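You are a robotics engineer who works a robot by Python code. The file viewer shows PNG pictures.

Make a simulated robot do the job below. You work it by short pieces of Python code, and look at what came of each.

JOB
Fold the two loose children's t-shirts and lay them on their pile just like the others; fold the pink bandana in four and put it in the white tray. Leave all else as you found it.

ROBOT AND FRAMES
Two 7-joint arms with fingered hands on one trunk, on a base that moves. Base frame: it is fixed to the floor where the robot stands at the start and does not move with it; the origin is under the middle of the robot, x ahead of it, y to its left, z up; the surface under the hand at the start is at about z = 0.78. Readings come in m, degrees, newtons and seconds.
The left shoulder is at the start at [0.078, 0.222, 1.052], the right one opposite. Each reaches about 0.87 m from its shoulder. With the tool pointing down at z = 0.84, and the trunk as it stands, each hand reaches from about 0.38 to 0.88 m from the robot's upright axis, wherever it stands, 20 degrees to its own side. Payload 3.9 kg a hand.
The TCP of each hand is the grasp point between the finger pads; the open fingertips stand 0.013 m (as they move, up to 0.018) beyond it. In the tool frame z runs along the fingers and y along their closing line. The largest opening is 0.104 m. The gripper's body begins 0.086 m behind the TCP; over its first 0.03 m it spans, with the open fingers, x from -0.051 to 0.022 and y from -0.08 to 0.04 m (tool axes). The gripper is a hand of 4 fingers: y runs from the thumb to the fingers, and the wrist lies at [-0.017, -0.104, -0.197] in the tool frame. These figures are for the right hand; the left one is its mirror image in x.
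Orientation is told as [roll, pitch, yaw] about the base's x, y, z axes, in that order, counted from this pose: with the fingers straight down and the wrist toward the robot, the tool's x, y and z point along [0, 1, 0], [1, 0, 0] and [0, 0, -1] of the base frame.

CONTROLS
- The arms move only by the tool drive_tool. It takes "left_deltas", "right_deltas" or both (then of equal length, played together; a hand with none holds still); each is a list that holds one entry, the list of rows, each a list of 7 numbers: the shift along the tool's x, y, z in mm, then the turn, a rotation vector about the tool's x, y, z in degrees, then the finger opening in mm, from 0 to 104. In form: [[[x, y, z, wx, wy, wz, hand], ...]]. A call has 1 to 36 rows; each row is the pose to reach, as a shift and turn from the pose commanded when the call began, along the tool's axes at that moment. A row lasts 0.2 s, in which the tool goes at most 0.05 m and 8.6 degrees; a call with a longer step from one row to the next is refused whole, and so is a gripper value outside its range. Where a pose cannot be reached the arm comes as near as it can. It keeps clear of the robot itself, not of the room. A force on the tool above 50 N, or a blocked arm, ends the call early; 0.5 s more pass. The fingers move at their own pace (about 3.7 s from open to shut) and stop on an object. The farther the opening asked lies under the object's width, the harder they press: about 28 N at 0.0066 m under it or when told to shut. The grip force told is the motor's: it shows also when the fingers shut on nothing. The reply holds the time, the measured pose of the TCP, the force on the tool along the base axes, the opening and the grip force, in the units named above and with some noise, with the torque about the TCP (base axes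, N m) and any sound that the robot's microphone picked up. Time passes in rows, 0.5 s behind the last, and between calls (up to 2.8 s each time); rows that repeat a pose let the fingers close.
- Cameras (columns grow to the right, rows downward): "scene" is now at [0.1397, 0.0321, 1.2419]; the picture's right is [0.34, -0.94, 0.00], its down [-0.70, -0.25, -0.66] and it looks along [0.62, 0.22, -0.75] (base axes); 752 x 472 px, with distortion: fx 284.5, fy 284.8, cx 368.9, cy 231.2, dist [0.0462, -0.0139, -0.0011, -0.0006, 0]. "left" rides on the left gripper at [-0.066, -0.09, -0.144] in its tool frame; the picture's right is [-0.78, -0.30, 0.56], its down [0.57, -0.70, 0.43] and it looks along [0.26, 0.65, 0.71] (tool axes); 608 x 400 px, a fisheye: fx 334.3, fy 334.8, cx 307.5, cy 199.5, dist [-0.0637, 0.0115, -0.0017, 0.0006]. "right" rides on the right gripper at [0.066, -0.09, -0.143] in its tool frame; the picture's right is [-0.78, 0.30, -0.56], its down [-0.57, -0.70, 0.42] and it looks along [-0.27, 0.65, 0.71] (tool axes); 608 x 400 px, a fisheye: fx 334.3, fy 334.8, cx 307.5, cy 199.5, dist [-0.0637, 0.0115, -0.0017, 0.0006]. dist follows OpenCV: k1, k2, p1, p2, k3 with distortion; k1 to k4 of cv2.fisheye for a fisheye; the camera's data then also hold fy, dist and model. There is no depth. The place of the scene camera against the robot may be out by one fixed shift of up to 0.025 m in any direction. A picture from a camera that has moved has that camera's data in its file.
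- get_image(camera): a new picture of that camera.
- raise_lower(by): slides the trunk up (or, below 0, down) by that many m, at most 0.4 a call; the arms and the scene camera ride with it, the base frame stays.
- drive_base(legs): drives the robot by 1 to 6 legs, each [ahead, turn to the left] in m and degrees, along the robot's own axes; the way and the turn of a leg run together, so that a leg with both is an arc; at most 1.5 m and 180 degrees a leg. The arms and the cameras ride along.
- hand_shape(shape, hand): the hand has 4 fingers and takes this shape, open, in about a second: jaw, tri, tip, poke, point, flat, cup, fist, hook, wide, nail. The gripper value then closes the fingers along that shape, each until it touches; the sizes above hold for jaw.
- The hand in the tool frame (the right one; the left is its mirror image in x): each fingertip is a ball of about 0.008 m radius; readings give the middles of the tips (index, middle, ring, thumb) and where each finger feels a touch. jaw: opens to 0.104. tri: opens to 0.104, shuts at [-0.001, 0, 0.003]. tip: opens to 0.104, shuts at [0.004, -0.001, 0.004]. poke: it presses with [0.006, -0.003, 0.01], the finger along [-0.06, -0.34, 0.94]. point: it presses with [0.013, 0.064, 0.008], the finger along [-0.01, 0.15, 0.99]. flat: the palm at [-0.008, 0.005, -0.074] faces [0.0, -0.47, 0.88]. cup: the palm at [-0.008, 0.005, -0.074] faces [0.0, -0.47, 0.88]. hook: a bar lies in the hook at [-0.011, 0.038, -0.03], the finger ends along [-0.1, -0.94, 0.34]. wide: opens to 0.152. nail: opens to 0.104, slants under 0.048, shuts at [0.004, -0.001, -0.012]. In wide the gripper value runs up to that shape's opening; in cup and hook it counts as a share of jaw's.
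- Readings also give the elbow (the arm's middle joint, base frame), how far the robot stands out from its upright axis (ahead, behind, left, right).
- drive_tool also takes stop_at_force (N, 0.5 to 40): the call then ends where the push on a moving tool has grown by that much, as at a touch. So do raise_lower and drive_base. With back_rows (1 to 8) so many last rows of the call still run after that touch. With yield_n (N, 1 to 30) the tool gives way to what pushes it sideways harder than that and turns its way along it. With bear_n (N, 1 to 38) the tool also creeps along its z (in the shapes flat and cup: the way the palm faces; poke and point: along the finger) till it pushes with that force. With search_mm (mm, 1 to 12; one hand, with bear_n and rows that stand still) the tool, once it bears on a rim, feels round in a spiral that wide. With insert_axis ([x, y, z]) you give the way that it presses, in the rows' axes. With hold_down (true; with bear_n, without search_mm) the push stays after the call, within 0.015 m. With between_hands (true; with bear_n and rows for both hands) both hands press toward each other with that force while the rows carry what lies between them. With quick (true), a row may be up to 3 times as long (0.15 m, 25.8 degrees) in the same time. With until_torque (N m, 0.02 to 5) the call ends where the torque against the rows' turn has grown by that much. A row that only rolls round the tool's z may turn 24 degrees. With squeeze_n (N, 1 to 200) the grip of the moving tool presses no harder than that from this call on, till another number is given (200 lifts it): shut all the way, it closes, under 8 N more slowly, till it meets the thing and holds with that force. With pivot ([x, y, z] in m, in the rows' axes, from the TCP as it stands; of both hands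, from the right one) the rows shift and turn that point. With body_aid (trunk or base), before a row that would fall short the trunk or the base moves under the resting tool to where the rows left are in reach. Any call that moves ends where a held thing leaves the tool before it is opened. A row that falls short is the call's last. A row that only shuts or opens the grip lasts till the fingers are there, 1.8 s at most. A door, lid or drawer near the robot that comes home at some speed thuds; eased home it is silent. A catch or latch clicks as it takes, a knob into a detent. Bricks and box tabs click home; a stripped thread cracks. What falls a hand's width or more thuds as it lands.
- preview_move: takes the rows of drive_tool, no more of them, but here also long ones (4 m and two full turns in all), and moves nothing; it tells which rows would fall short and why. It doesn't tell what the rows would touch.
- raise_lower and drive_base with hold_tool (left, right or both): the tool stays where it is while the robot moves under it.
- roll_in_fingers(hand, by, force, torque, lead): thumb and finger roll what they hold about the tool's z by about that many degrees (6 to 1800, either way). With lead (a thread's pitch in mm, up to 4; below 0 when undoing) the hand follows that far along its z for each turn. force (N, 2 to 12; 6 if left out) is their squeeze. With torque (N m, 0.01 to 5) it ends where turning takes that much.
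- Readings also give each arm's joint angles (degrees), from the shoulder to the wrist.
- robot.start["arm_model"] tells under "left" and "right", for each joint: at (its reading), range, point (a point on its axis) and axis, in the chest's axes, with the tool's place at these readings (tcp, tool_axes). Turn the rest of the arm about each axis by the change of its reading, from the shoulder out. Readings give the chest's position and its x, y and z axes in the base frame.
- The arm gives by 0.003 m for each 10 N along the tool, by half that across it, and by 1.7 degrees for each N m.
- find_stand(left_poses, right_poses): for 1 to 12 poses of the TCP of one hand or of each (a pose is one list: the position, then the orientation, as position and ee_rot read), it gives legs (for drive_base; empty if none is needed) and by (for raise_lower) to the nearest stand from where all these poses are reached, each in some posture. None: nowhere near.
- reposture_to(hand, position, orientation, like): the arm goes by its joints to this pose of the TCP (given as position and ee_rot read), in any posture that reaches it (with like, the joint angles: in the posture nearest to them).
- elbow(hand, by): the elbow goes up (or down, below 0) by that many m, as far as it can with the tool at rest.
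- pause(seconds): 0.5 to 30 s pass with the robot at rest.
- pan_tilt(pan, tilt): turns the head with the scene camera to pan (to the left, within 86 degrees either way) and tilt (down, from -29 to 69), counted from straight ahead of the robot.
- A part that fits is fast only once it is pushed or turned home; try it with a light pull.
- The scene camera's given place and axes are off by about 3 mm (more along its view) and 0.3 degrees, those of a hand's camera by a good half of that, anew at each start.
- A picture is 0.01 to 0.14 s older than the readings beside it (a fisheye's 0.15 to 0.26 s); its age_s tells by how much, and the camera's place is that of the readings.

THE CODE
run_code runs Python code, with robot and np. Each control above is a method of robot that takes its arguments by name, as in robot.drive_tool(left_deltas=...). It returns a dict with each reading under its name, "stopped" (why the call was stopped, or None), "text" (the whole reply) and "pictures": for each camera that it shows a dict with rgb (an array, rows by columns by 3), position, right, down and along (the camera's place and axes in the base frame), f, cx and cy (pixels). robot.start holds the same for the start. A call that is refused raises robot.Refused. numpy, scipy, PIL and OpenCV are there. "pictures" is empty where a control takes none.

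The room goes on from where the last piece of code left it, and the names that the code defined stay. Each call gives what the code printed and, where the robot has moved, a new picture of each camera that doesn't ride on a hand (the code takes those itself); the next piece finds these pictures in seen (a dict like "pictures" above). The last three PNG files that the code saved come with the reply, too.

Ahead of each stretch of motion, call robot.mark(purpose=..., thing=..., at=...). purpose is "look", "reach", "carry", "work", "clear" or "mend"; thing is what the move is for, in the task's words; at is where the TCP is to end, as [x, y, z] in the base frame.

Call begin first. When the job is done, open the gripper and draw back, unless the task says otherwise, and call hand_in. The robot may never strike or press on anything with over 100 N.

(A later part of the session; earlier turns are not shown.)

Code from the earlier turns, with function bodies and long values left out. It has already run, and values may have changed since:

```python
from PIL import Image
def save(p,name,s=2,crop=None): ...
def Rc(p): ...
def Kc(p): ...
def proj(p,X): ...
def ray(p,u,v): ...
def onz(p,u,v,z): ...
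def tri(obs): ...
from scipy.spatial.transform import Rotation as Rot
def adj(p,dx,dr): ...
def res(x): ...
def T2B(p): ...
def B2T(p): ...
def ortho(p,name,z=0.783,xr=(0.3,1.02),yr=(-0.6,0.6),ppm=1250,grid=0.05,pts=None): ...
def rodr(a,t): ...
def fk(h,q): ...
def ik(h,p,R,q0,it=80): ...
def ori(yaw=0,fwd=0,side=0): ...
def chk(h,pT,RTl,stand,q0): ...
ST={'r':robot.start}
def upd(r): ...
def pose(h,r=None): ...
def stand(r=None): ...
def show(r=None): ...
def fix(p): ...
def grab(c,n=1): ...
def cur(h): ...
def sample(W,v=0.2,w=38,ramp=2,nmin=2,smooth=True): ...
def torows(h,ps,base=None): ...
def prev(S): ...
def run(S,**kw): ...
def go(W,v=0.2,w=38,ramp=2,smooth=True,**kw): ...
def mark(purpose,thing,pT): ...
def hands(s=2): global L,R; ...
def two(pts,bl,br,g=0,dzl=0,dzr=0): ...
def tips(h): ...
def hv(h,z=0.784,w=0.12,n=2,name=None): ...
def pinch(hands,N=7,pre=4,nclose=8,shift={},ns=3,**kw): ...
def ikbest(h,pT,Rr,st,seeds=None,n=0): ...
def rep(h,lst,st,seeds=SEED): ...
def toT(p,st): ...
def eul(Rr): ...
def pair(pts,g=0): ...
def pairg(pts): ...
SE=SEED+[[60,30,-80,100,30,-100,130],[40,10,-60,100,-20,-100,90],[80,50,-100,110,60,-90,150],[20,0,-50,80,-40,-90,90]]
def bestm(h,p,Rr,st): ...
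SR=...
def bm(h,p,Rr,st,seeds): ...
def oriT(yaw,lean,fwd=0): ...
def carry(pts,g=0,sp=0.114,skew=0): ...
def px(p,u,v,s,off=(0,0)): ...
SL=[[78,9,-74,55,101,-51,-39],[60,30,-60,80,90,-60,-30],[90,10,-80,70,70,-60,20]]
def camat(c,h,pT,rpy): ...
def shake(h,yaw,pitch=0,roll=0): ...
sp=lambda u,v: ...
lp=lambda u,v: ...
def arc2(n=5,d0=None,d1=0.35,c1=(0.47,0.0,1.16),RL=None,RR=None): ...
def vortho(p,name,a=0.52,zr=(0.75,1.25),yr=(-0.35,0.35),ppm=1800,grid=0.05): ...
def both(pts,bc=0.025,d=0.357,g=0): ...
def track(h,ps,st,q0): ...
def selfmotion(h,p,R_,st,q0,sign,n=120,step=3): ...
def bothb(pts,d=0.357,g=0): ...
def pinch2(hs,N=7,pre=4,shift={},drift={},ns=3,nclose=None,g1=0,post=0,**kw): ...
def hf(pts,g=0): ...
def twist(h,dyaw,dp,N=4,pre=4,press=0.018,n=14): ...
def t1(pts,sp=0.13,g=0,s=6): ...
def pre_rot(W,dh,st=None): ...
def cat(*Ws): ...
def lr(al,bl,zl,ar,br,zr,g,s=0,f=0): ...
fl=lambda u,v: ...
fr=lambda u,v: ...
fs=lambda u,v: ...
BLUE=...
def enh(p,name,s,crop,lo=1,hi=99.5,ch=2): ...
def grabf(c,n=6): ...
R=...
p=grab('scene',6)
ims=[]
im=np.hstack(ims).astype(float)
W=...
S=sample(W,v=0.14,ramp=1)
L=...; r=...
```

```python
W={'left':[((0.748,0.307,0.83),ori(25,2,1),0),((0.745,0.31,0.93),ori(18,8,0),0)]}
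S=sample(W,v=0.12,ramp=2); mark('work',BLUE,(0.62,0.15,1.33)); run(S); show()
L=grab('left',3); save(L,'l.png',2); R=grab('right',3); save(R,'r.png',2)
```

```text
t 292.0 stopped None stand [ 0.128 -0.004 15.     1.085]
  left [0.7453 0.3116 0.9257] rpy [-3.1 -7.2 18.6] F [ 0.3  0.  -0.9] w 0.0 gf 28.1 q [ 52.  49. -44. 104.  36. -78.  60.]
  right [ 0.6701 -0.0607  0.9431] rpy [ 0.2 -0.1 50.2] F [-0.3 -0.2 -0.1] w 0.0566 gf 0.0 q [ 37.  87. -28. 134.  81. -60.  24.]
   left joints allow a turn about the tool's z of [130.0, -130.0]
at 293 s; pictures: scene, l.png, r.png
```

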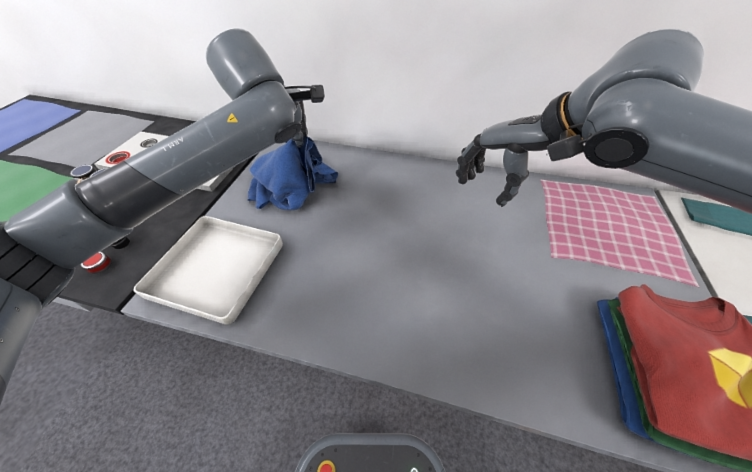

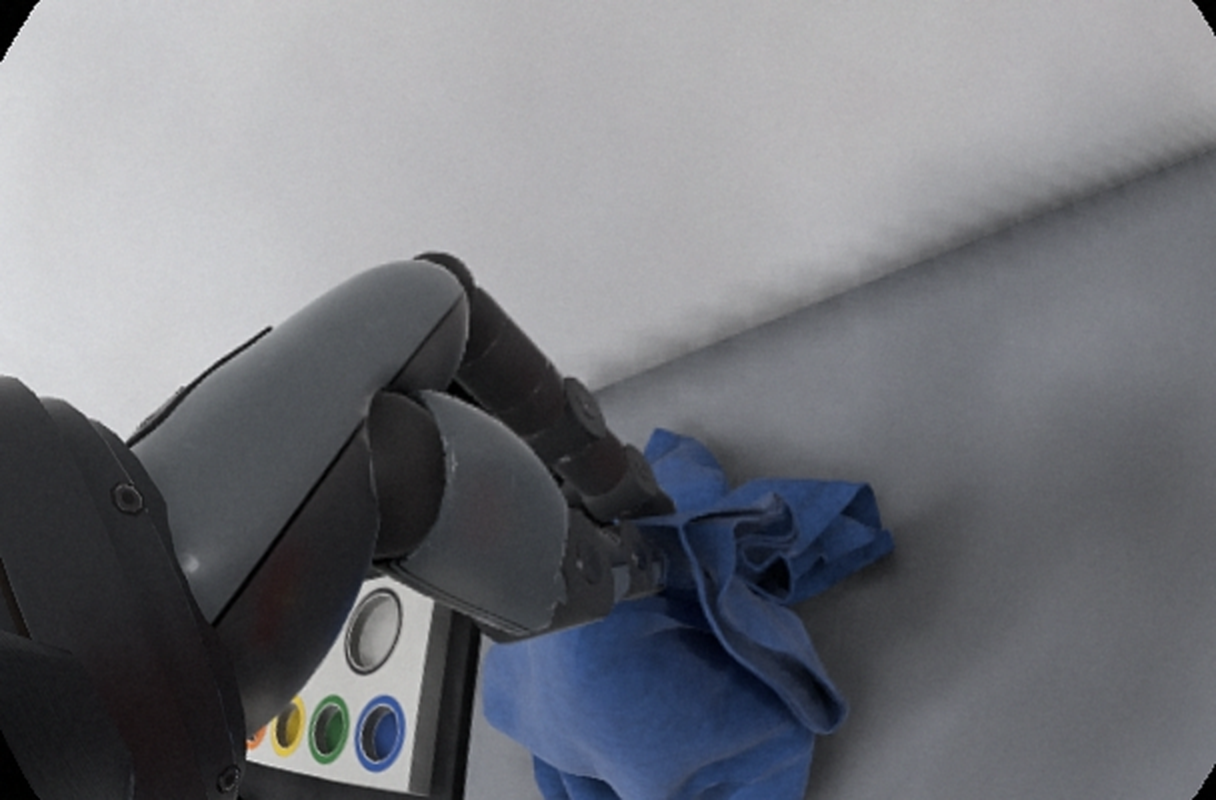

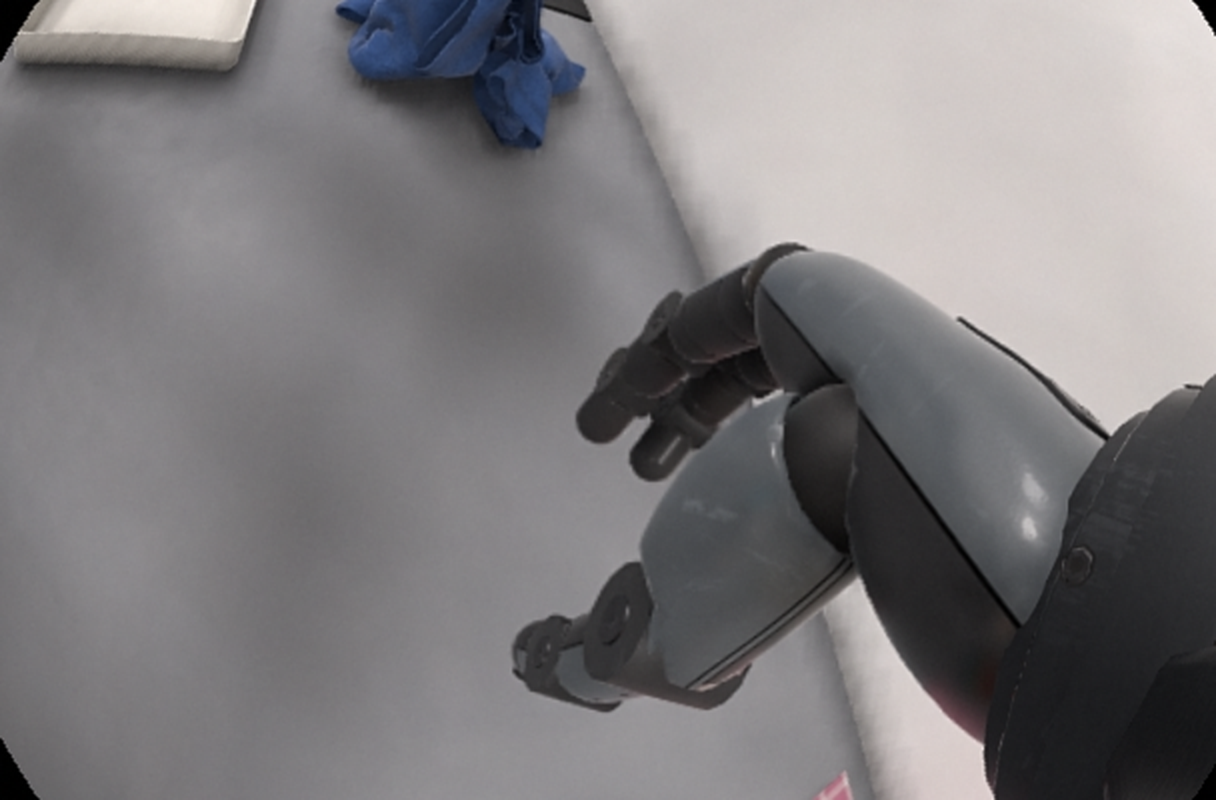

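```python
upd(robot.raise_lower(by=0.15))
W={'left':[((0.745,0.30,1.20),ori(12,28,0),0),((0.73,0.26,1.31),ori(5,45,-5),0),((0.70,0.16,1.35),ori(0,50,-12),0)]}
S=sample(W,v=0.16,ramp=2); r=prev(S)
if 'every row' in r['text']:
    run(S); upd(robot.pan_tilt(pan=0,tilt=35)); show(); L=grab('left',3); save(L,'l.png',2); R=grab('right',3); save(R,'r.png',2); p=grab('scene',3); save(p,'s.png',2)
```

```text
13 rows; every row is in reach
left fingertips at the last pose, as now bent (base frame): [[0.625, 0.36, 1.352], [0.62, 0.377, 1.35], [0.609, 0.392, 1.345], [0.613, 0.364, 1.341]]
t 299.7 stopped None stand [ 0.128 -0.004 15.     1.236]
  left [0.6984 0.1589 1.3496] rpy [-17.7 -48.5  13.4] F [ 0.   0.1 -1.7] w 0.0 gf 28.4 q [ 62.  45. -37. 126.  12. -75.  72.]
  right [ 0.6703 -0.0602  1.093 ] rpy [ 0.2 -0.1 50.2] F [ 0.1 -0.3 -0.2] w 0.0566 gf 0.0 q [ 37.  87. -29. 134.  81. -59.  24.]
at 302 s; pictures: scene, l.png, r.png, s.png
```

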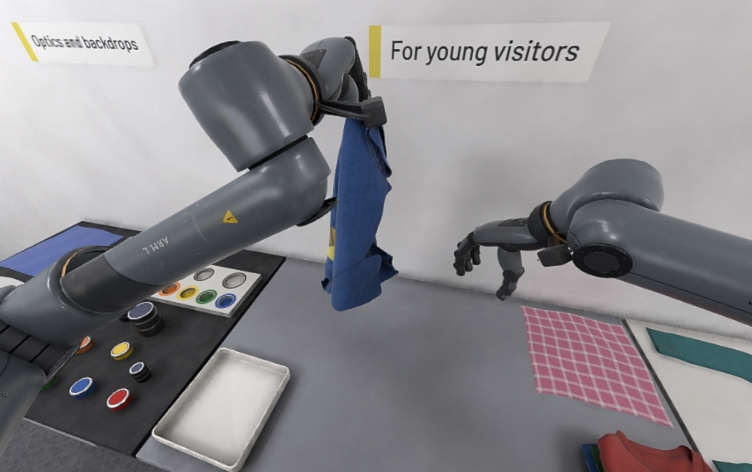

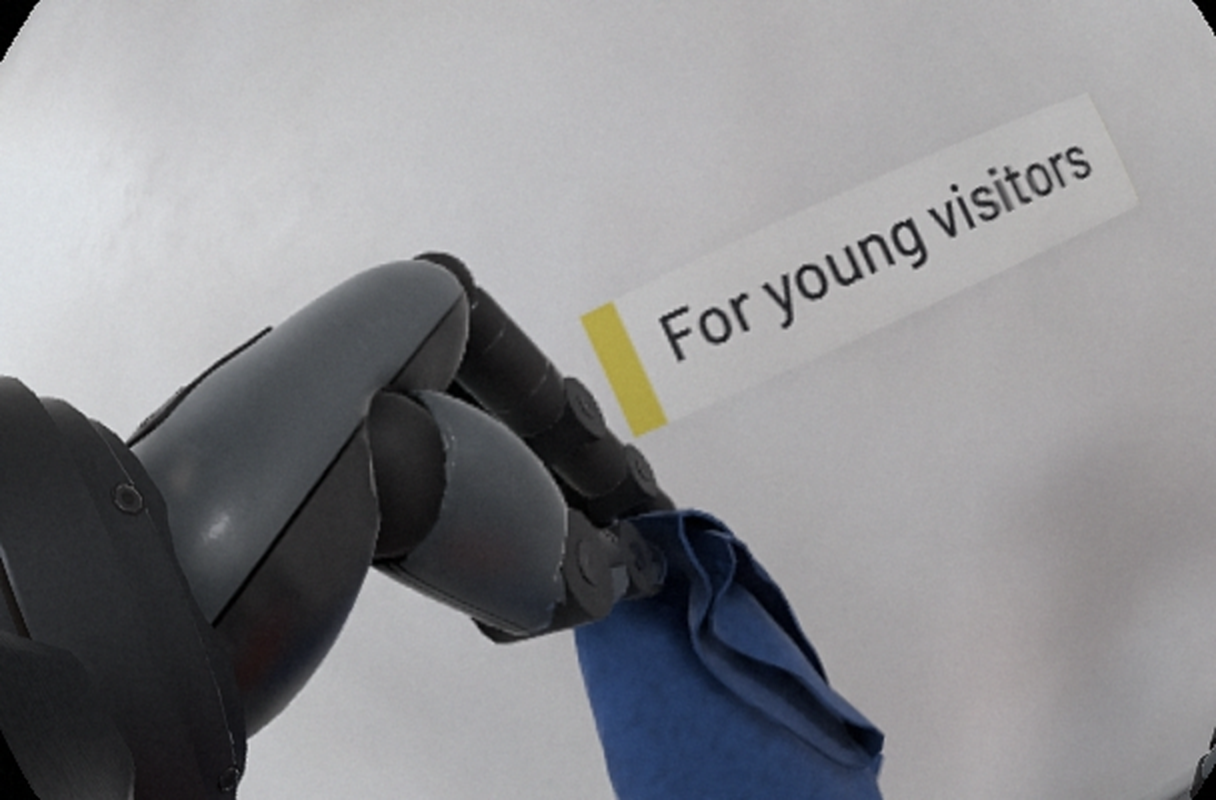

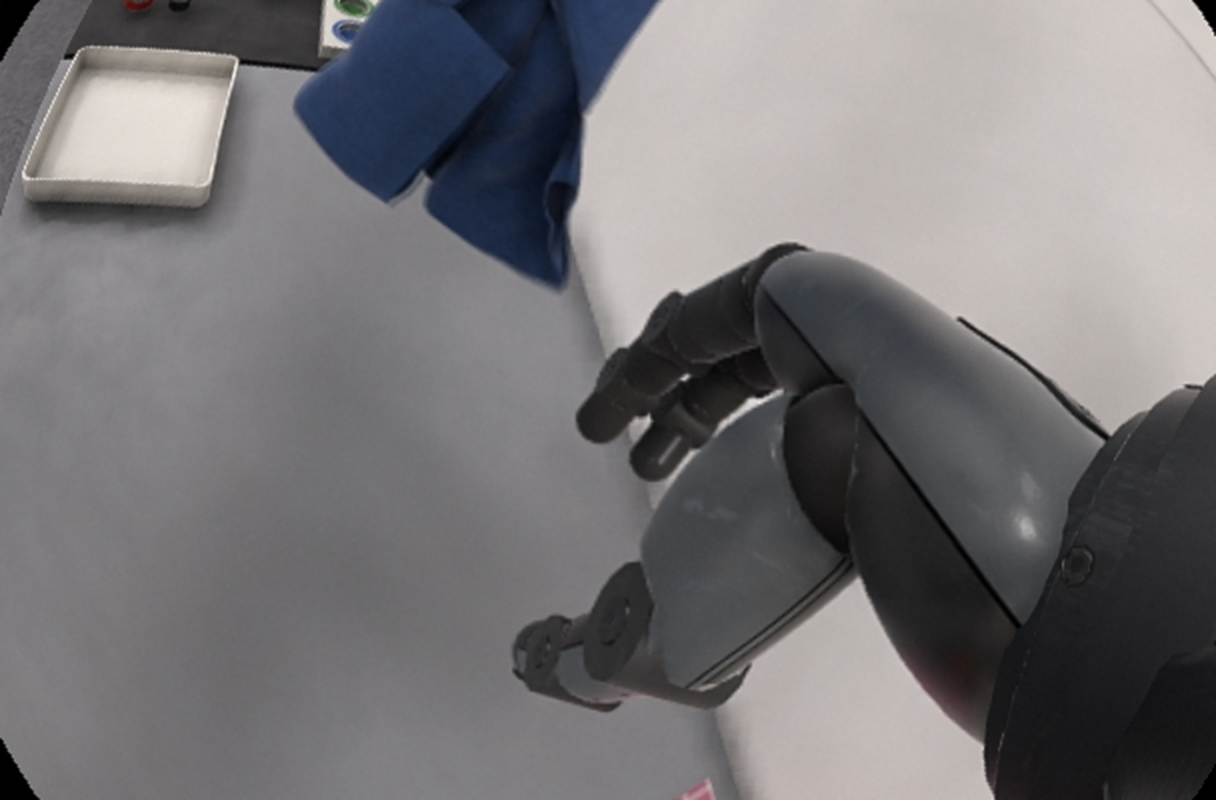

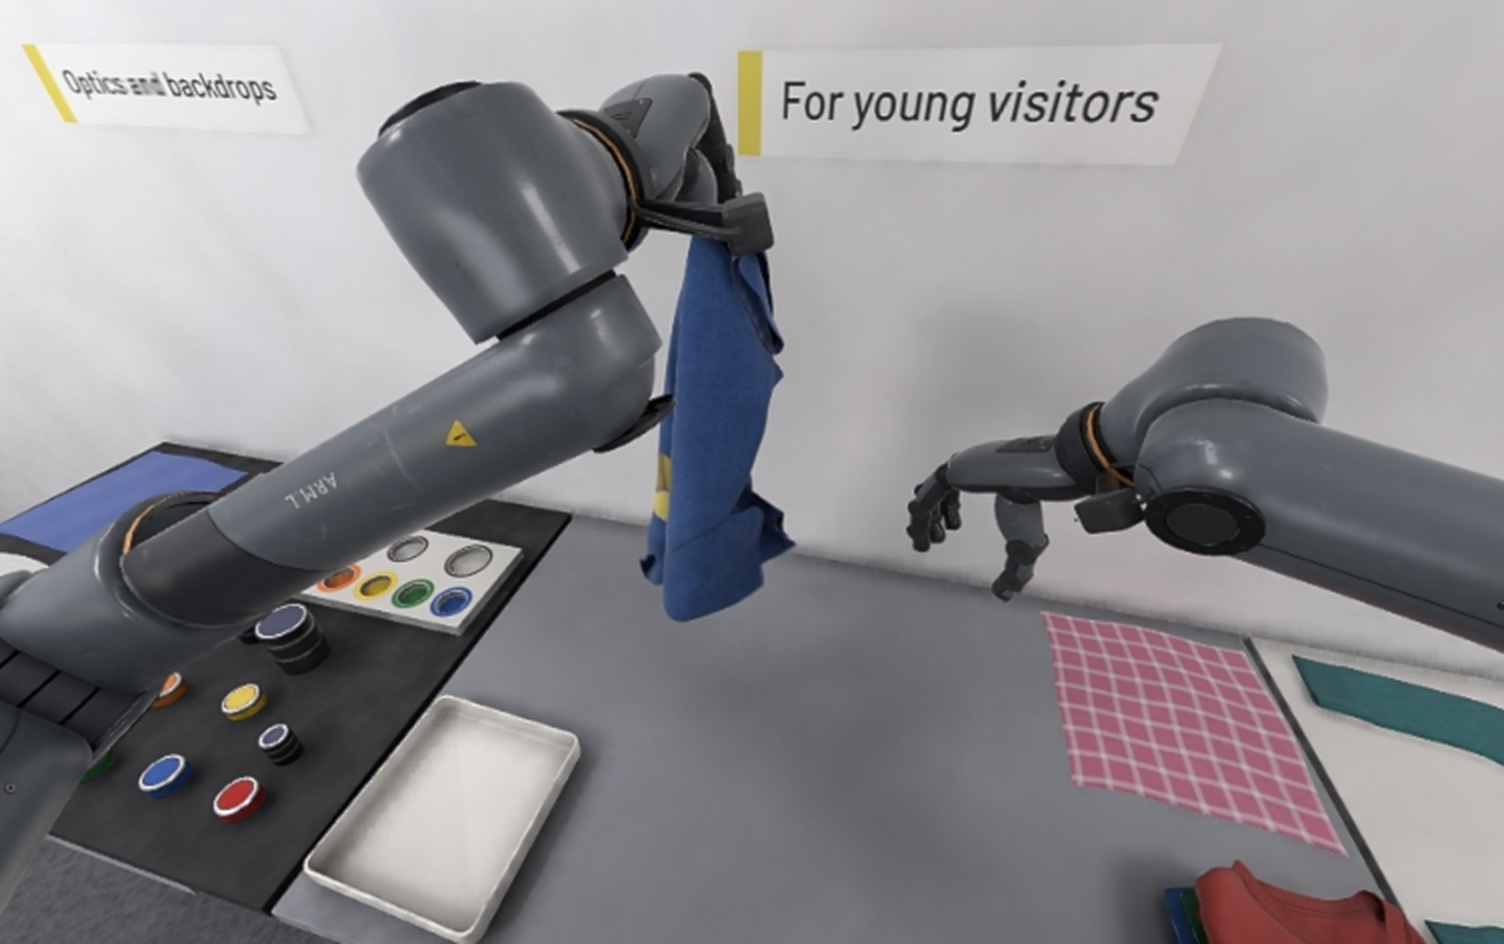

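```python
p=grab('scene',8); R=grab('right',6)
im=p['rgb'][110:325,300:420].astype(float); Image.fromarray(np.clip((im/255)**0.75*290,0,255).astype(np.uint8)).resize((720,1290),Image.LANCZOS).save('s.png')
im=R['rgb'][0:160,130:350].astype(float); Image.fromarray(np.clip((im/255)**0.7*330,0,255).astype(np.uint8)).resize((1100,800),Image.LANCZOS).save('r.png')
enh(p,'s2.png',8,(310,200,410,320))
```

```text
at 303 s; pictures: s.png, r.png, s2.png
```

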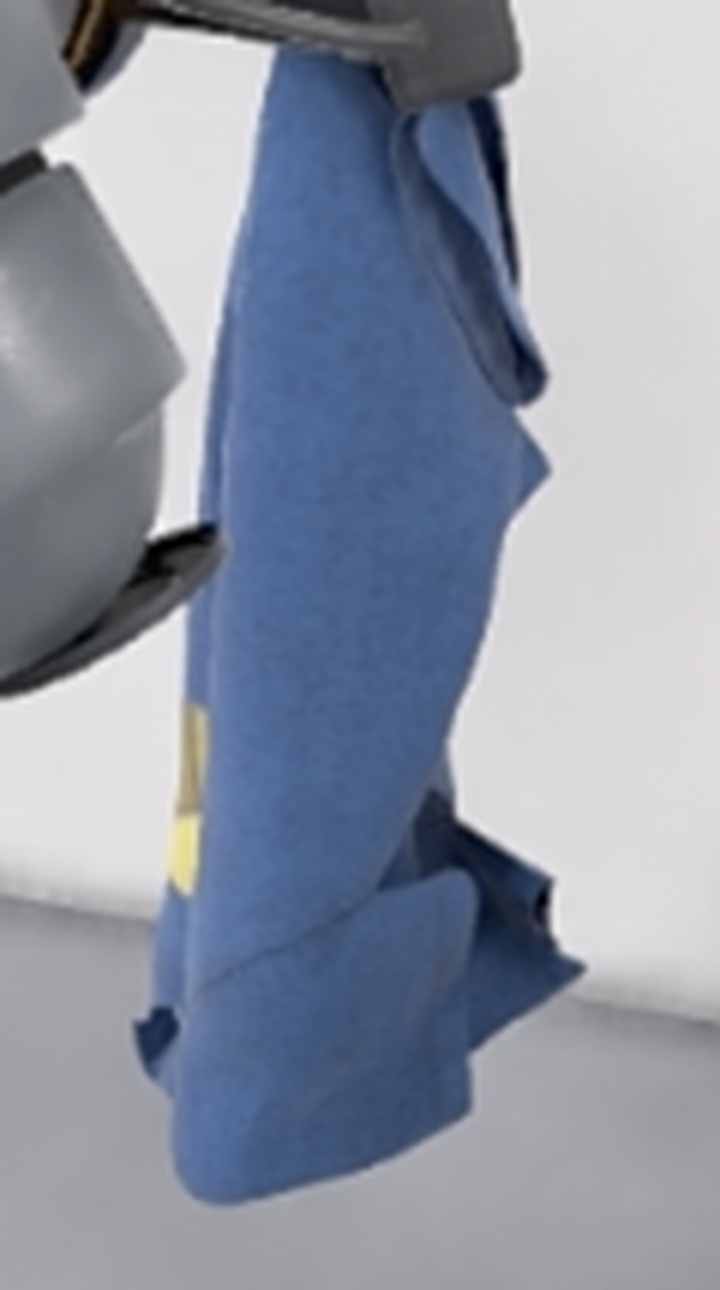

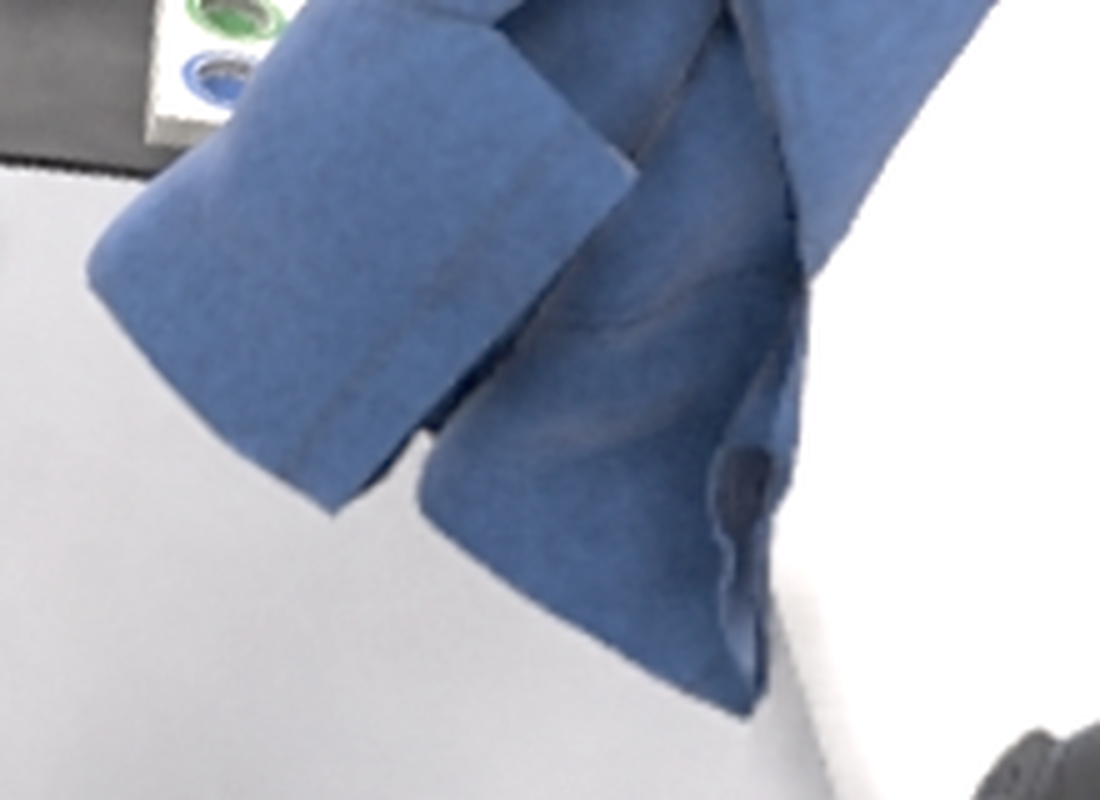

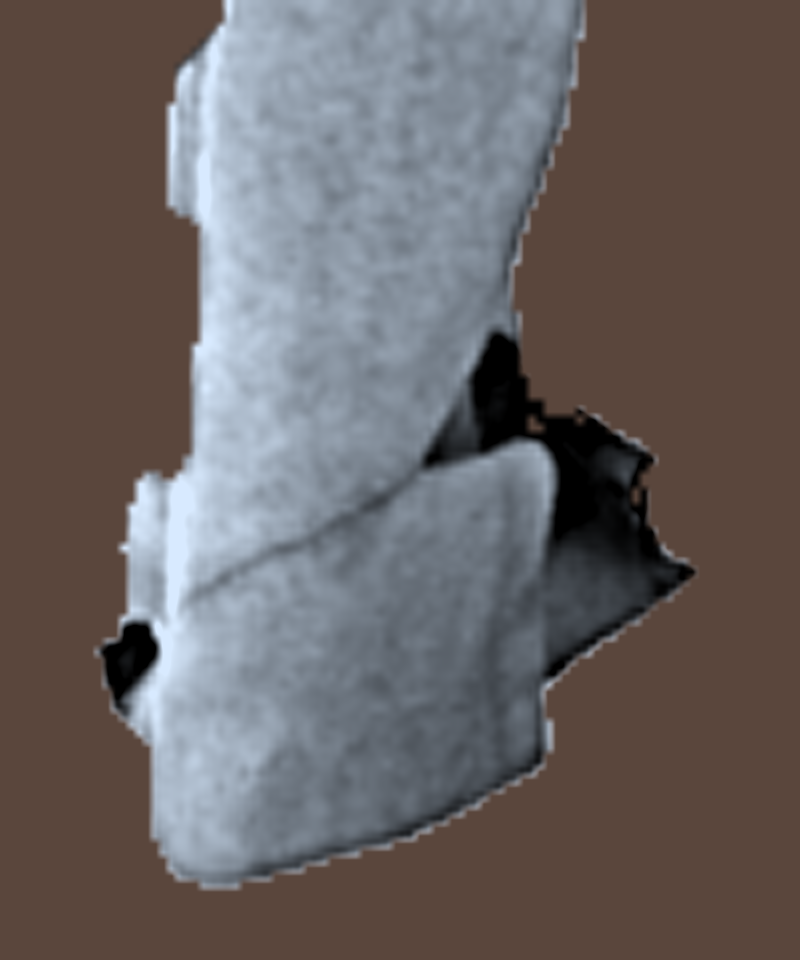

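```python
fs=lambda u,v: px(p,u,v,6,(300,110)); fr=lambda u,v: px(R,u,v,5,(130,0))
for n,o in [('corner',[fs(205,1195),fr(92,275)]),('cuff low',[fs(470,1110),fr(333,512)]),('cuff high',[fs(468,875),fr(637,172)]),('armpit',[fs(378,890),fr(497,25)]),('far cuff low',[fs(587,968),fr(752,716)]),('far cuff hi',[fs(550,880),fr(765,455)])]:
    X,e=tri(o); print(n,B2T(X),e)
for z in [0.88,0.9,0.92]: print('collar',z,B2T(onz(*fs(140,1060),z)),'far shoulder',B2T(onz(*fr(420,500),z)))
print(B2T(p['position']))
```

```text
corner [0.6111 0.1927 1.0024] [0.0005, 0.0005]
cuff low [0.657  0.1169 1.0155] [0.0004, 0.0004]
cuff high [0.6778 0.1239 1.0991] [0.0018, 0.0018]
armpit [0.6516 0.1454 1.1086] [0.0008, 0.0008]
far cuff low [0.7583 0.0949 0.9924] [0.0005, 0.0005]
far cuff hi [0.7244 0.1055 1.06  ] [0.0005, 0.0005]
collar 0.88 [0.7681 0.2923 0.88  ] far shoulder [0.7456 0.2512 0.88  ]
collar 0.9 [0.7506 0.2831 0.9   ] far shoulder [0.7353 0.2323 0.9   ]
collar 0.92 [0.7331 0.2739 0.92  ] far shoulder [0.725  0.2134 0.92  ]
[0.2784 0.034  1.4403]
at 303 s; pictures: none, as the robot has not moved
```

```python
st=stand(); s2=(0.039,-0.016,0,st[3])
pl,Rl=pose('left'); off=np.array([0.611,0.193,1.003])-pl
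for rot in [25,35,45]:
    Rz=Rot.from_euler('z',rot,degrees=True).as_matrix()
    for pL in [(0.68,0.05,1.36),(0.70,0.0,1.36)]:
        c=np.array(pL)+Rz@off+[0,0,0.03]
        print(rot,pL,np.round(c,3),'L',bm('left',pL,Rz@Rl,s2,SE+SL),'R',bm('right',c,shake('right',rot-10,5),s2,SE+SL+SR), bm('right',c-0.09*np.array([np.cos(np.radians(rot-10)),np.sin(np.radians(rot-10)),0]),shake('right',rot-10,5),s2,SE+SL+SR))
```

```text
25 (0.68, 0.05, 1.36) [0.586 0.044 1.043] L (19, [62, 5, -26, 98, -38, -96, 55]) R (6, [109, 6, -126, 107, 45, -109, -115]) (7, [-4, -1, -60, 102, -88, -81, 165])
25 (0.7, 0.0, 1.36) [ 0.606 -0.006  1.043] L (21, [67, 0, -28, 86, -40, -94, 60]) R (8, [108, 14, -130, 112, 39, -107, -114]) (8, [-8, 2, -53, 108, -87, -73, 164])
35 (0.68, 0.05, 1.36) [0.589 0.028 1.043] L (14, [66, 2, -27, 89, -47, -101, 58]) R (15, [-5, -8, -41, 118, 108, 55, -43]) (10, [-14, 4, -53, 112, -87, -61, 162])
35 (0.7, 0.0, 1.36) [ 0.609 -0.022  1.043] L (16, [72, -4, -27, 76, -48, -99, 63]) R (20, [-5, -3, -34, 122, 117, 52, -46]) (11, [-19, 4, -44, 117, -86, -50, 161])
45 (0.68, 0.05, 1.36) [0.594 0.012 1.043] L (9, [70, -1, -26, 79, -53, -106, 61]) R (21, [-2, 4, -36, 123, 128, 50, -47]) (17, [-27, -1, -41, 119, -85, -32, 155])
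45 (0.7, 0.0, 1.36) [ 0.614 -0.038  1.043] L (11, [77, -7, -26, 65, -53, -104, 68]) R (20, [-7, 0, -24, 124, 139, 38, -60]) (13, [-15, 18, -39, 122, -69, -43, 159])
at 303 s; pictures: none, as the robot has not moved
```

```python
qR=np.array(ST['r']['right_joint angles']); SH=[[34,-2,-55,95,-50,-95,150],[30,20,-50,110,-30,-80,140],[20,40,-40,120,0,-60,120],[40,30,-60,100,-20,-80,120]]
for rot,pL in [(25,(0.70,0.0,1.36)),(35,(0.70,0.0,1.36)),(35,(0.72,-0.03,1.39)),(45,(0.72,0.0,1.39))]:
    Rz=Rot.from_euler('z',rot,degrees=True).as_matrix(); c=np.array(pL)+Rz@off+[0,0,0.03]; u=np.array([np.cos(np.radians(rot-10)),np.sin(np.radians(rot-10)),0])
    for pit,roll in [(10,0),(25,0),(10,-20),(20,-20)]:
        print(rot,pL,pit,roll,bm('right',c,shake('right',rot-10,pit,roll),s2,SH),bm('right',c-0.08*u,shake('right',rot-10,pit,roll),s2,SH))
print(np.round(shake('right',0,0,-20),2))
```

```text
25 (0.7, 0.0, 1.36) 10 0 (10, [18, 5, -54, 96, -64, -85, 162]) (12, [7, 10, -60, 109, -71, -89, 160])
25 (0.7, 0.0, 1.36) 25 0 (18, [24, 5, -55, 100, -48, -97, 148]) (12, [16, 10, -62, 114, -54, -103, 147])
25 (0.7, 0.0, 1.36) 10 -20 (18, [19, 11, -57, 94, -71, -82, 154]) (20, [9, 16, -61, 107, -78, -85, 152])
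25 (0.7, 0.0, 1.36) 20 -20 (27, [23, 13, -59, 99, -59, -88, 144]) (23, [13, 17, -64, 112, -66, -92, 141])
35 (0.7, 0.0, 1.36) 10 0 (13, [12, 12, -51, 105, -60, -72, 159]) (14, [0, 19, -54, 119, -66, -73, 158])
35 (0.7, 0.0, 1.36) 25 0 (28, [21, 14, -53, 110, -42, -87, 144]) (20, [10, 21, -57, 124, -48, -91, 143])
35 (0.7, 0.0, 1.36) 10 -20 (17, [13, 18, -53, 102, -71, -67, 155]) (18, [1, 25, -54, 116, -77, -68, 154])
35 (0.7, 0.0, 1.36) 20 -20 (30, [18, 20, -55, 107, -56, -74, 142]) (23, [6, 27, -57, 121, -63, -76, 141])
35 (0.72, -0.03, 1.39) 10 0 (18, [15, 15, -47, 109, -54, -72, 154]) (19, [2, 22, -49, 123, -59, -73, 153])
35 (0.72, -0.03, 1.39) 25 0 (28, [22, 15, -47, 113, -38, -87, 139]) (16, [12, 23, -51, 128, -43, -90, 138])
35 (0.72, -0.03, 1.39) 10 -20 (21, [15, 22, -48, 106, -65, -65, 151]) (22, [2, 29, -49, 120, -70, -65, 150])
35 (0.72, -0.03, 1.39) 20 -20 (33, [20, 24, -51, 111, -50, -73, 138]) (18, [8, 31, -52, 126, -56, -74, 137])
45 (0.72, 0.0, 1.39) 10 0 (22, [13, 18, -45, 111, -48, -61, 150]) (18, [0, 25, -44, 126, -51, -59, 149])
45 (0.72, 0.0, 1.39) 25 0 (28, [22, 20, -46, 116, -31, -78, 135]) (13, [11, 29, -47, 131, -33, -79, 135])
45 (0.72, 0.0, 1.39) 10 -20 (22, [12, 23, -44, 107, -63, -51, 150]) (21, [-2, 30, -42, 121, -67, -49, 151])
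45 (0.72, 0.0, 1.39) 20 -20 (31, [18, 27, -48, 113, -46, -61, 136]) (17, [5, 35, -46, 127, -50, -60, 136])
[[ 0.    0.    1.  ]
 [ 0.34 -0.94  0.  ]
 [ 0.94  0.34  0.  ]]
at 303 s; pictures: none, as the robot has not moved
```

```python
mark('reach',BLUE,(0.63,-0.03,1.06)); upd(robot.drive_base(legs=[[-0.09,-15]])); print(np.round(stand(),3))
Rz=Rot.from_euler('z',35,degrees=True).as_matrix(); pL=np.array([0.72,-0.01,1.38]); c=pL+Rz@off+[0,0,0.03]; u=np.array([np.cos(np.radians(25)),np.sin(np.radians(25)),0])
W={'left':[(pL,Rz@Rl,0)],'right':[(c-0.085*u+[0,0,0.005],shake('right',25,12),46)]}
S=sample(W,v=0.1,w=32,ramp=2); r=prev(S)
if 'every row' in r['text']:
    run(S); show(); p=grab('scene',4); save(p,'s.png',2); R=grab('right',3); save(R,'r.png',2)
```

```text
[ 0.04  -0.016  0.     1.237]
21 rows; every row is in reach
left fingertips at the last pose, as now bent (base frame): [[0.696, 0.211, 1.383], [0.683, 0.223, 1.38], [0.665, 0.228, 1.376], [0.685, 0.208, 1.371]]
right fingertips at the last pose, as now bent (base frame): [[0.575, 0.081, 1.078], [0.571, 0.078, 1.057], [0.566, 0.072, 1.036], [0.523, 0.133, 1.068]]
t 310.0 stopped None stand [ 0.039 -0.016 -0.1    1.237]
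  left [ 0.7195 -0.0103  1.3802] rpy [-17.7 -48.4  48.3] F [ 0.2  0.2 -1.5] w 0.0 gf 27.9 q [  91.   19.  -57.   77.   -5. -109.   86.]
  right [ 0.5514 -0.0682  1.0688] rpy [ 78.   -0.1 -65.1] F [ 0.1 -1.  -2. ] w 0.0461 gf 0.0 q [ -2.  14. -49. 121. -63. -70. 147.]
   left joints allow a turn about the tool's z of [170.0, -40.0]
   right joints allow a turn about the tool's z of [40.0, -280.0]
at 311 s; pictures: scene, s.png, r.png
```

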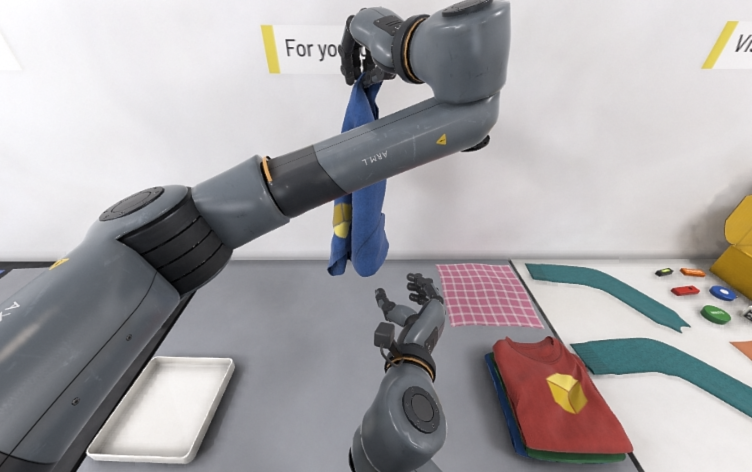

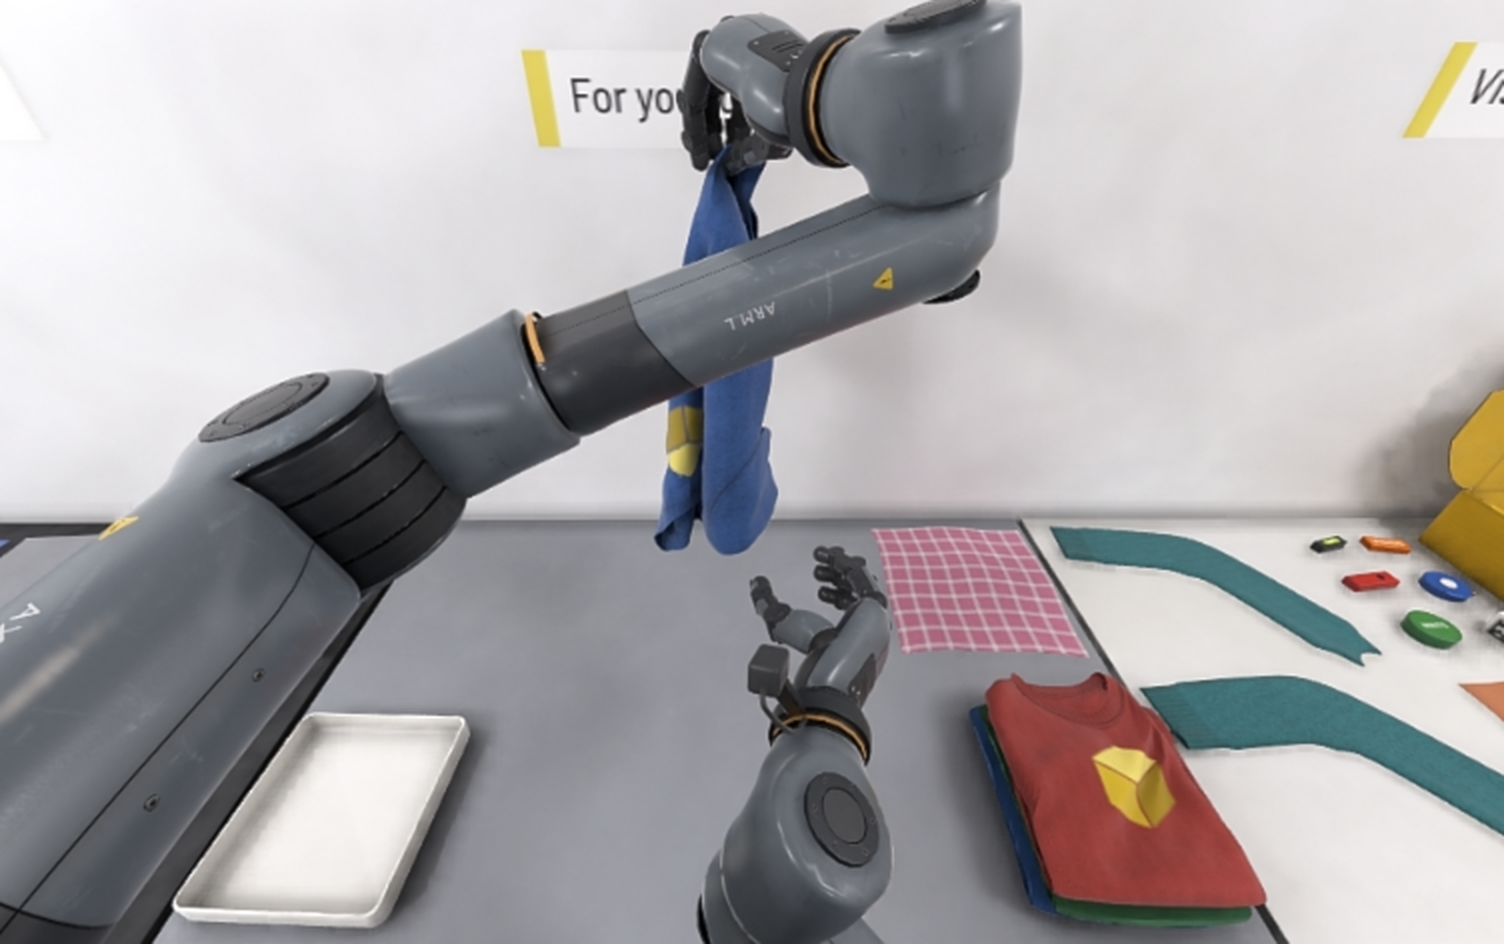

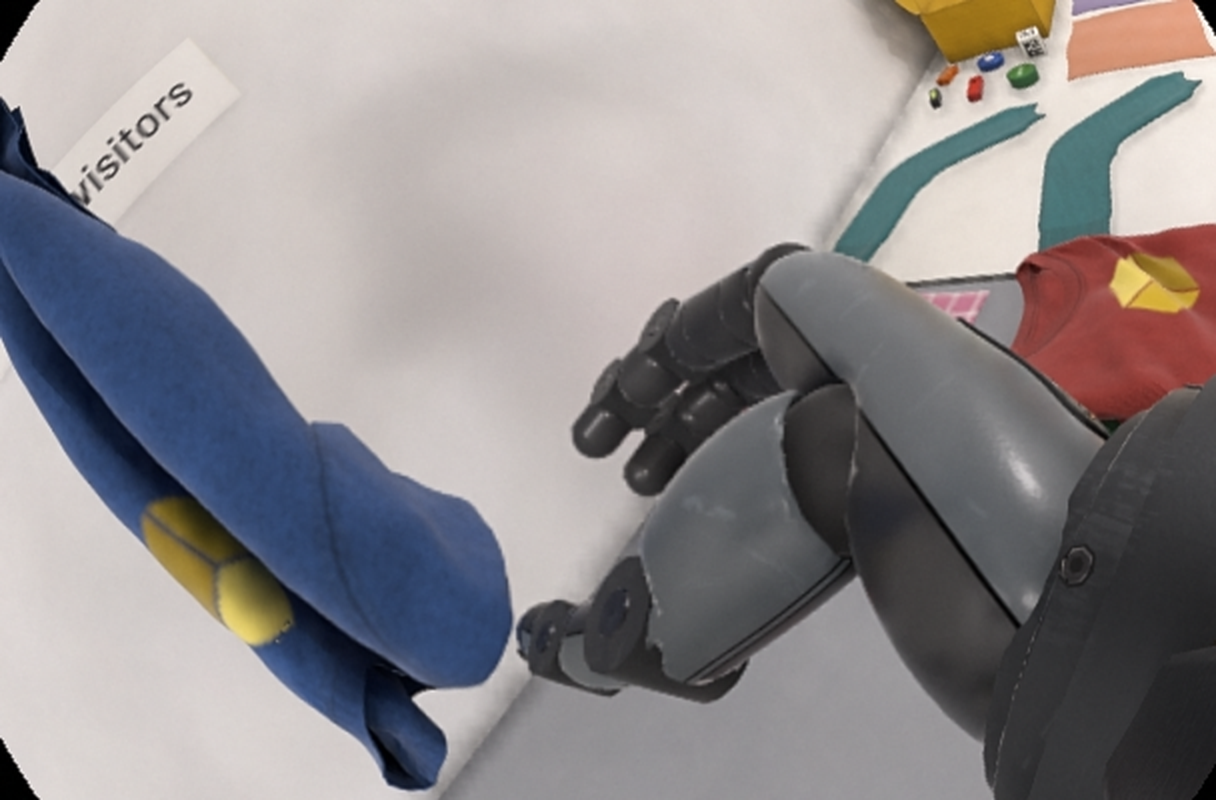

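```python
p=grab('scene',4); R=grab('right',4)
def br(c,name,crop,s,g=0.72,k=310):
    im=c['rgb'][crop[1]:crop[3],crop[0]:crop[2]].astype(float); Image.fromarray(np.clip((im/255)**g*k,0,255).astype(np.uint8)).resize((int(im.shape[1]*s),int(im.shape[0]*s)),Image.LANCZOS).save(name)
br(p,'s.png',(310,170,450,320),8); br(R,'r.png',(40,160,340,400),4.5)
```

```text
at 312 s; pictures: s.png, r.png
```

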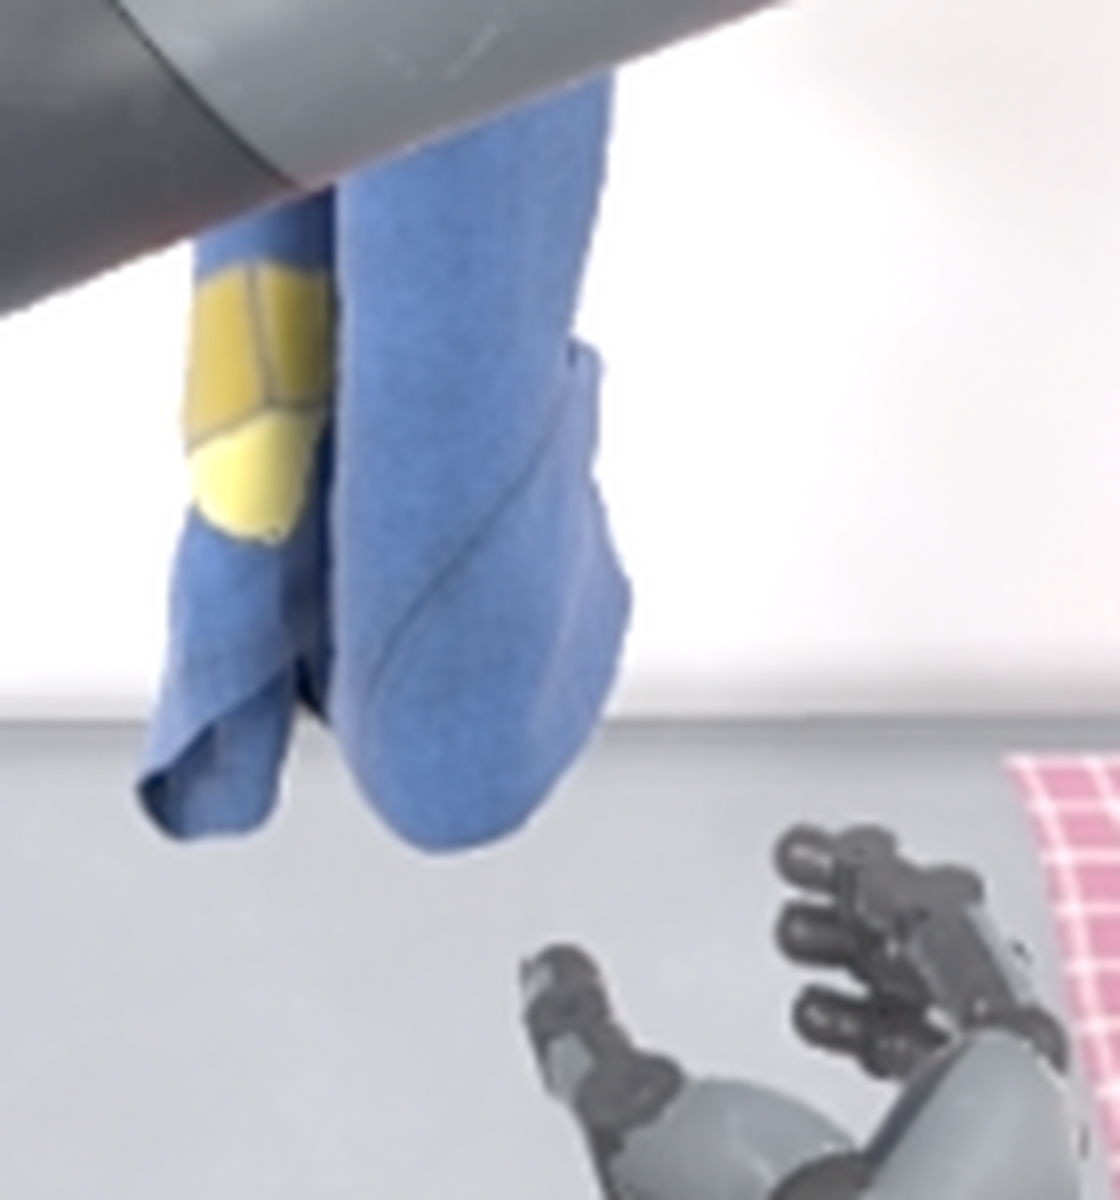

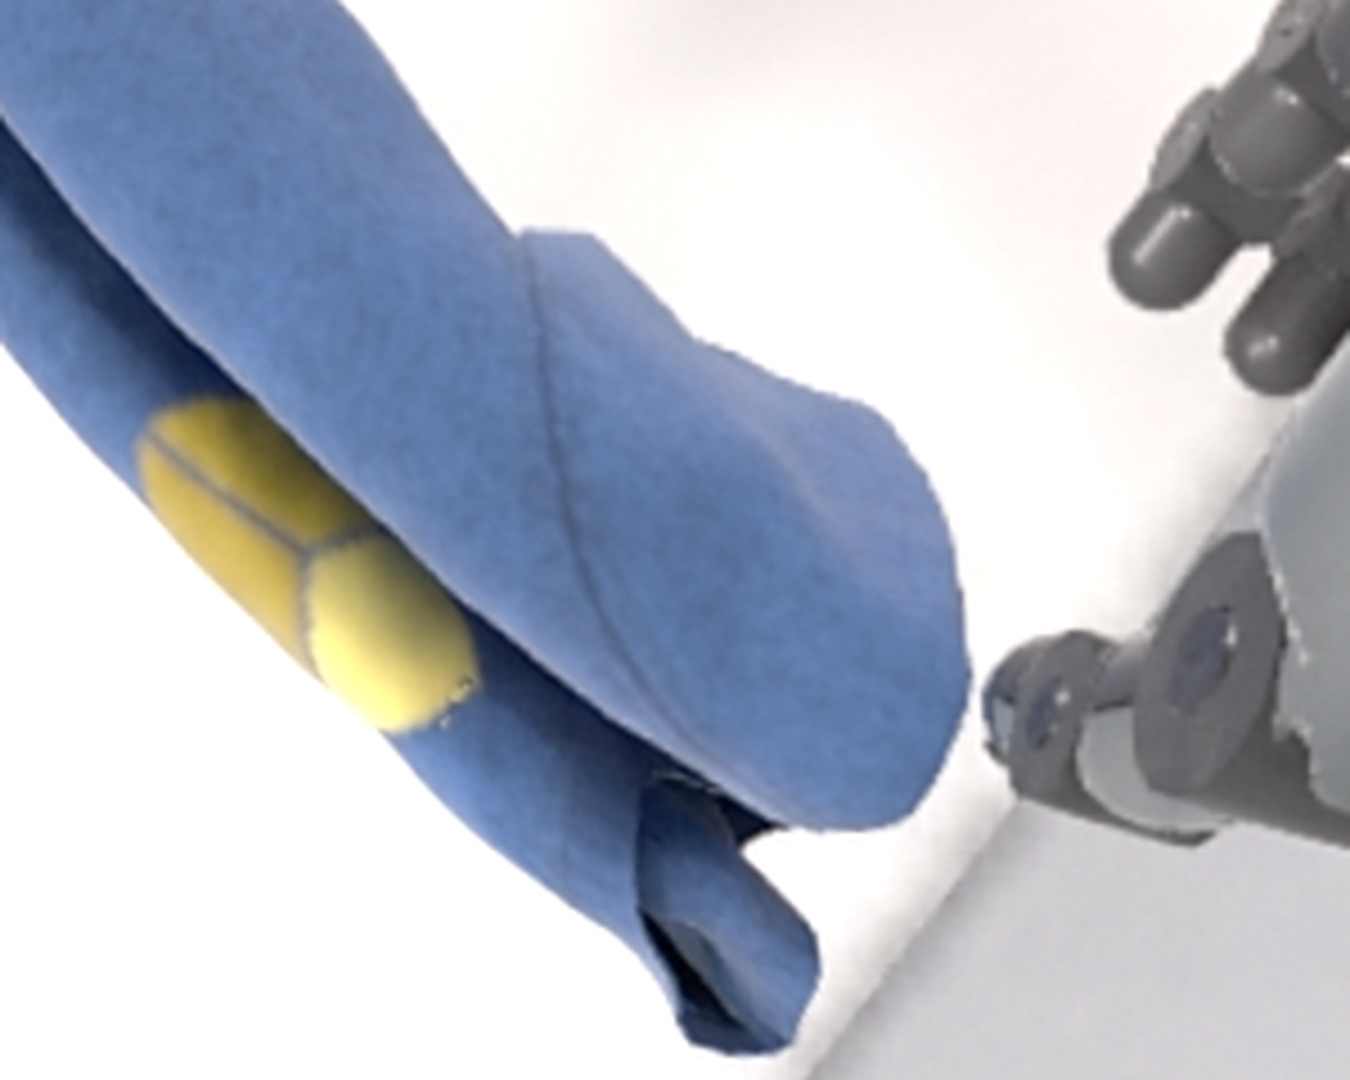

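```python
fs=lambda u,v: px(p,u,v,8,(310,170)); fr=lambda u,v: px(R,u,v,4.5,(40,160))
for n,o in [('nose',[fs(450,850),fr(935,780)]),('nose2',[fs(500,838),fr(968,700)]),('nose3',[fs(400,838),fr(890,825)]),('armpit',[fs(572,375),fr(525,240)]),('print',[fs(270,405),fr(305,552)]),('neck',[fs(138,790),fr(685,1035)]),('seam a',[fs(470,548),fr(562,490)]),('seam b',[fs(385,650),fr(630,660)])]:
    X,e=tri(o); print(n,B2T(X),e)
# armhole seam as a curve: match by epipolar search
A_=[(560,400),(520,480),(470,548),(425,600),(390,645),(368,700)]; B_=np.array([(525,240),(535,310),(548,400),(562,490),(580,560),(605,620),(640,675),(690,735),(740,780)],float)
t=np.linspace(0,len(B_)-1,200); Bc=np.stack([np.interp(t,np.arange(len(B_)),B_[:,j]) for j in range(2)],1)
for a_ in A_:
    res=[tri([fs(*a_),fr(*b_)]) for b_ in Bc]; i=int(np.argmin([x[1][0] for x in res])); print(a_,np.round(Bc[i]),B2T(res[i][0]),res[i][1])
```

```text
nose [ 0.6125 -0.0107  1.036 ] [0.0002, 0.0002]
nose2 [ 0.614  -0.0243  1.0389] [0.0012, 0.0012]
nose3 [0.6204 0.0018 1.0328] [0.0006, 0.0006]
armpit [ 0.6825 -0.0402  1.133 ] [0.0011, 0.0011]
print [0.6694 0.0336 1.1328] [0.0006, 0.0006]
neck [0.6551 0.0733 1.0191] [0.0021, 0.0021]
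seam a [ 0.6425 -0.0133  1.1076] [0.0024, 0.0024]
seam b [0.6355 0.0051 1.0821] [0.0005, 0.0005]
(560, 400) [526. 248.] [ 0.6711 -0.0381  1.133 ] [0.0001, 0.0001]
(520, 480) [539. 339.] [ 0.6488 -0.0279  1.1242] [0.0001, 0.0001]
(470, 548) [557. 455.] [ 0.637  -0.0157  1.1124] [0.0, 0.0]
(425, 600) [581. 561.] [ 0.6326 -0.0046  1.0999] [0.0, 0.0]
(390, 645) [627. 655.] [0.636  0.0043 1.0831] [0.0, 0.0]
(368, 700) [694. 738.] [0.6374 0.0103 1.0641] [0.0, 0.0]
at 312 s; pictures: none, as the robot has not moved
```

```python
W={'right':[((0.585,-0.026,1.065),shake('right',16,12),62),((0.638,-0.016,1.060),shake('right',14,12),62)]}
S=sample(W,v=0.09,ramp=2); r=prev(S)
if 'every row' in r['text']:
    run(S); show(); p=grab('scene',3); R=grab('right',3); br(p,'s.png',(310,170,450,320),7); save(R,'r.png',2)
```

```text
8 rows; every row is in reach
right fingertips at the last pose, as now bent (base frame): [[0.633, 0.157, 1.069], [0.63, 0.154, 1.048], [0.623, 0.15, 1.029], [0.598, 0.208, 1.059]]
t 314.4 stopped None stand [ 0.039 -0.016 -0.1    1.237]
  left [ 0.7192 -0.0106  1.3806] rpy [-17.8 -48.4  48.2] F [-0.   0.3 -1.6] w 0.0 gf 28.4 q [  91.   19.  -57.   77.   -5. -109.   86.]
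  right [ 0.6375 -0.0166  1.06  ] rpy [ 78.2   0.  -75.8] F [ 0.4 -0.4 -1.6] w 0.0602 gf 0.1 q [ 17.  -0. -46.  94. -65. -80. 156.]
   right joints allow a turn about the tool's z of [10.0, -240.0]
at 315 s; pictures: scene, s.png, r.png
```

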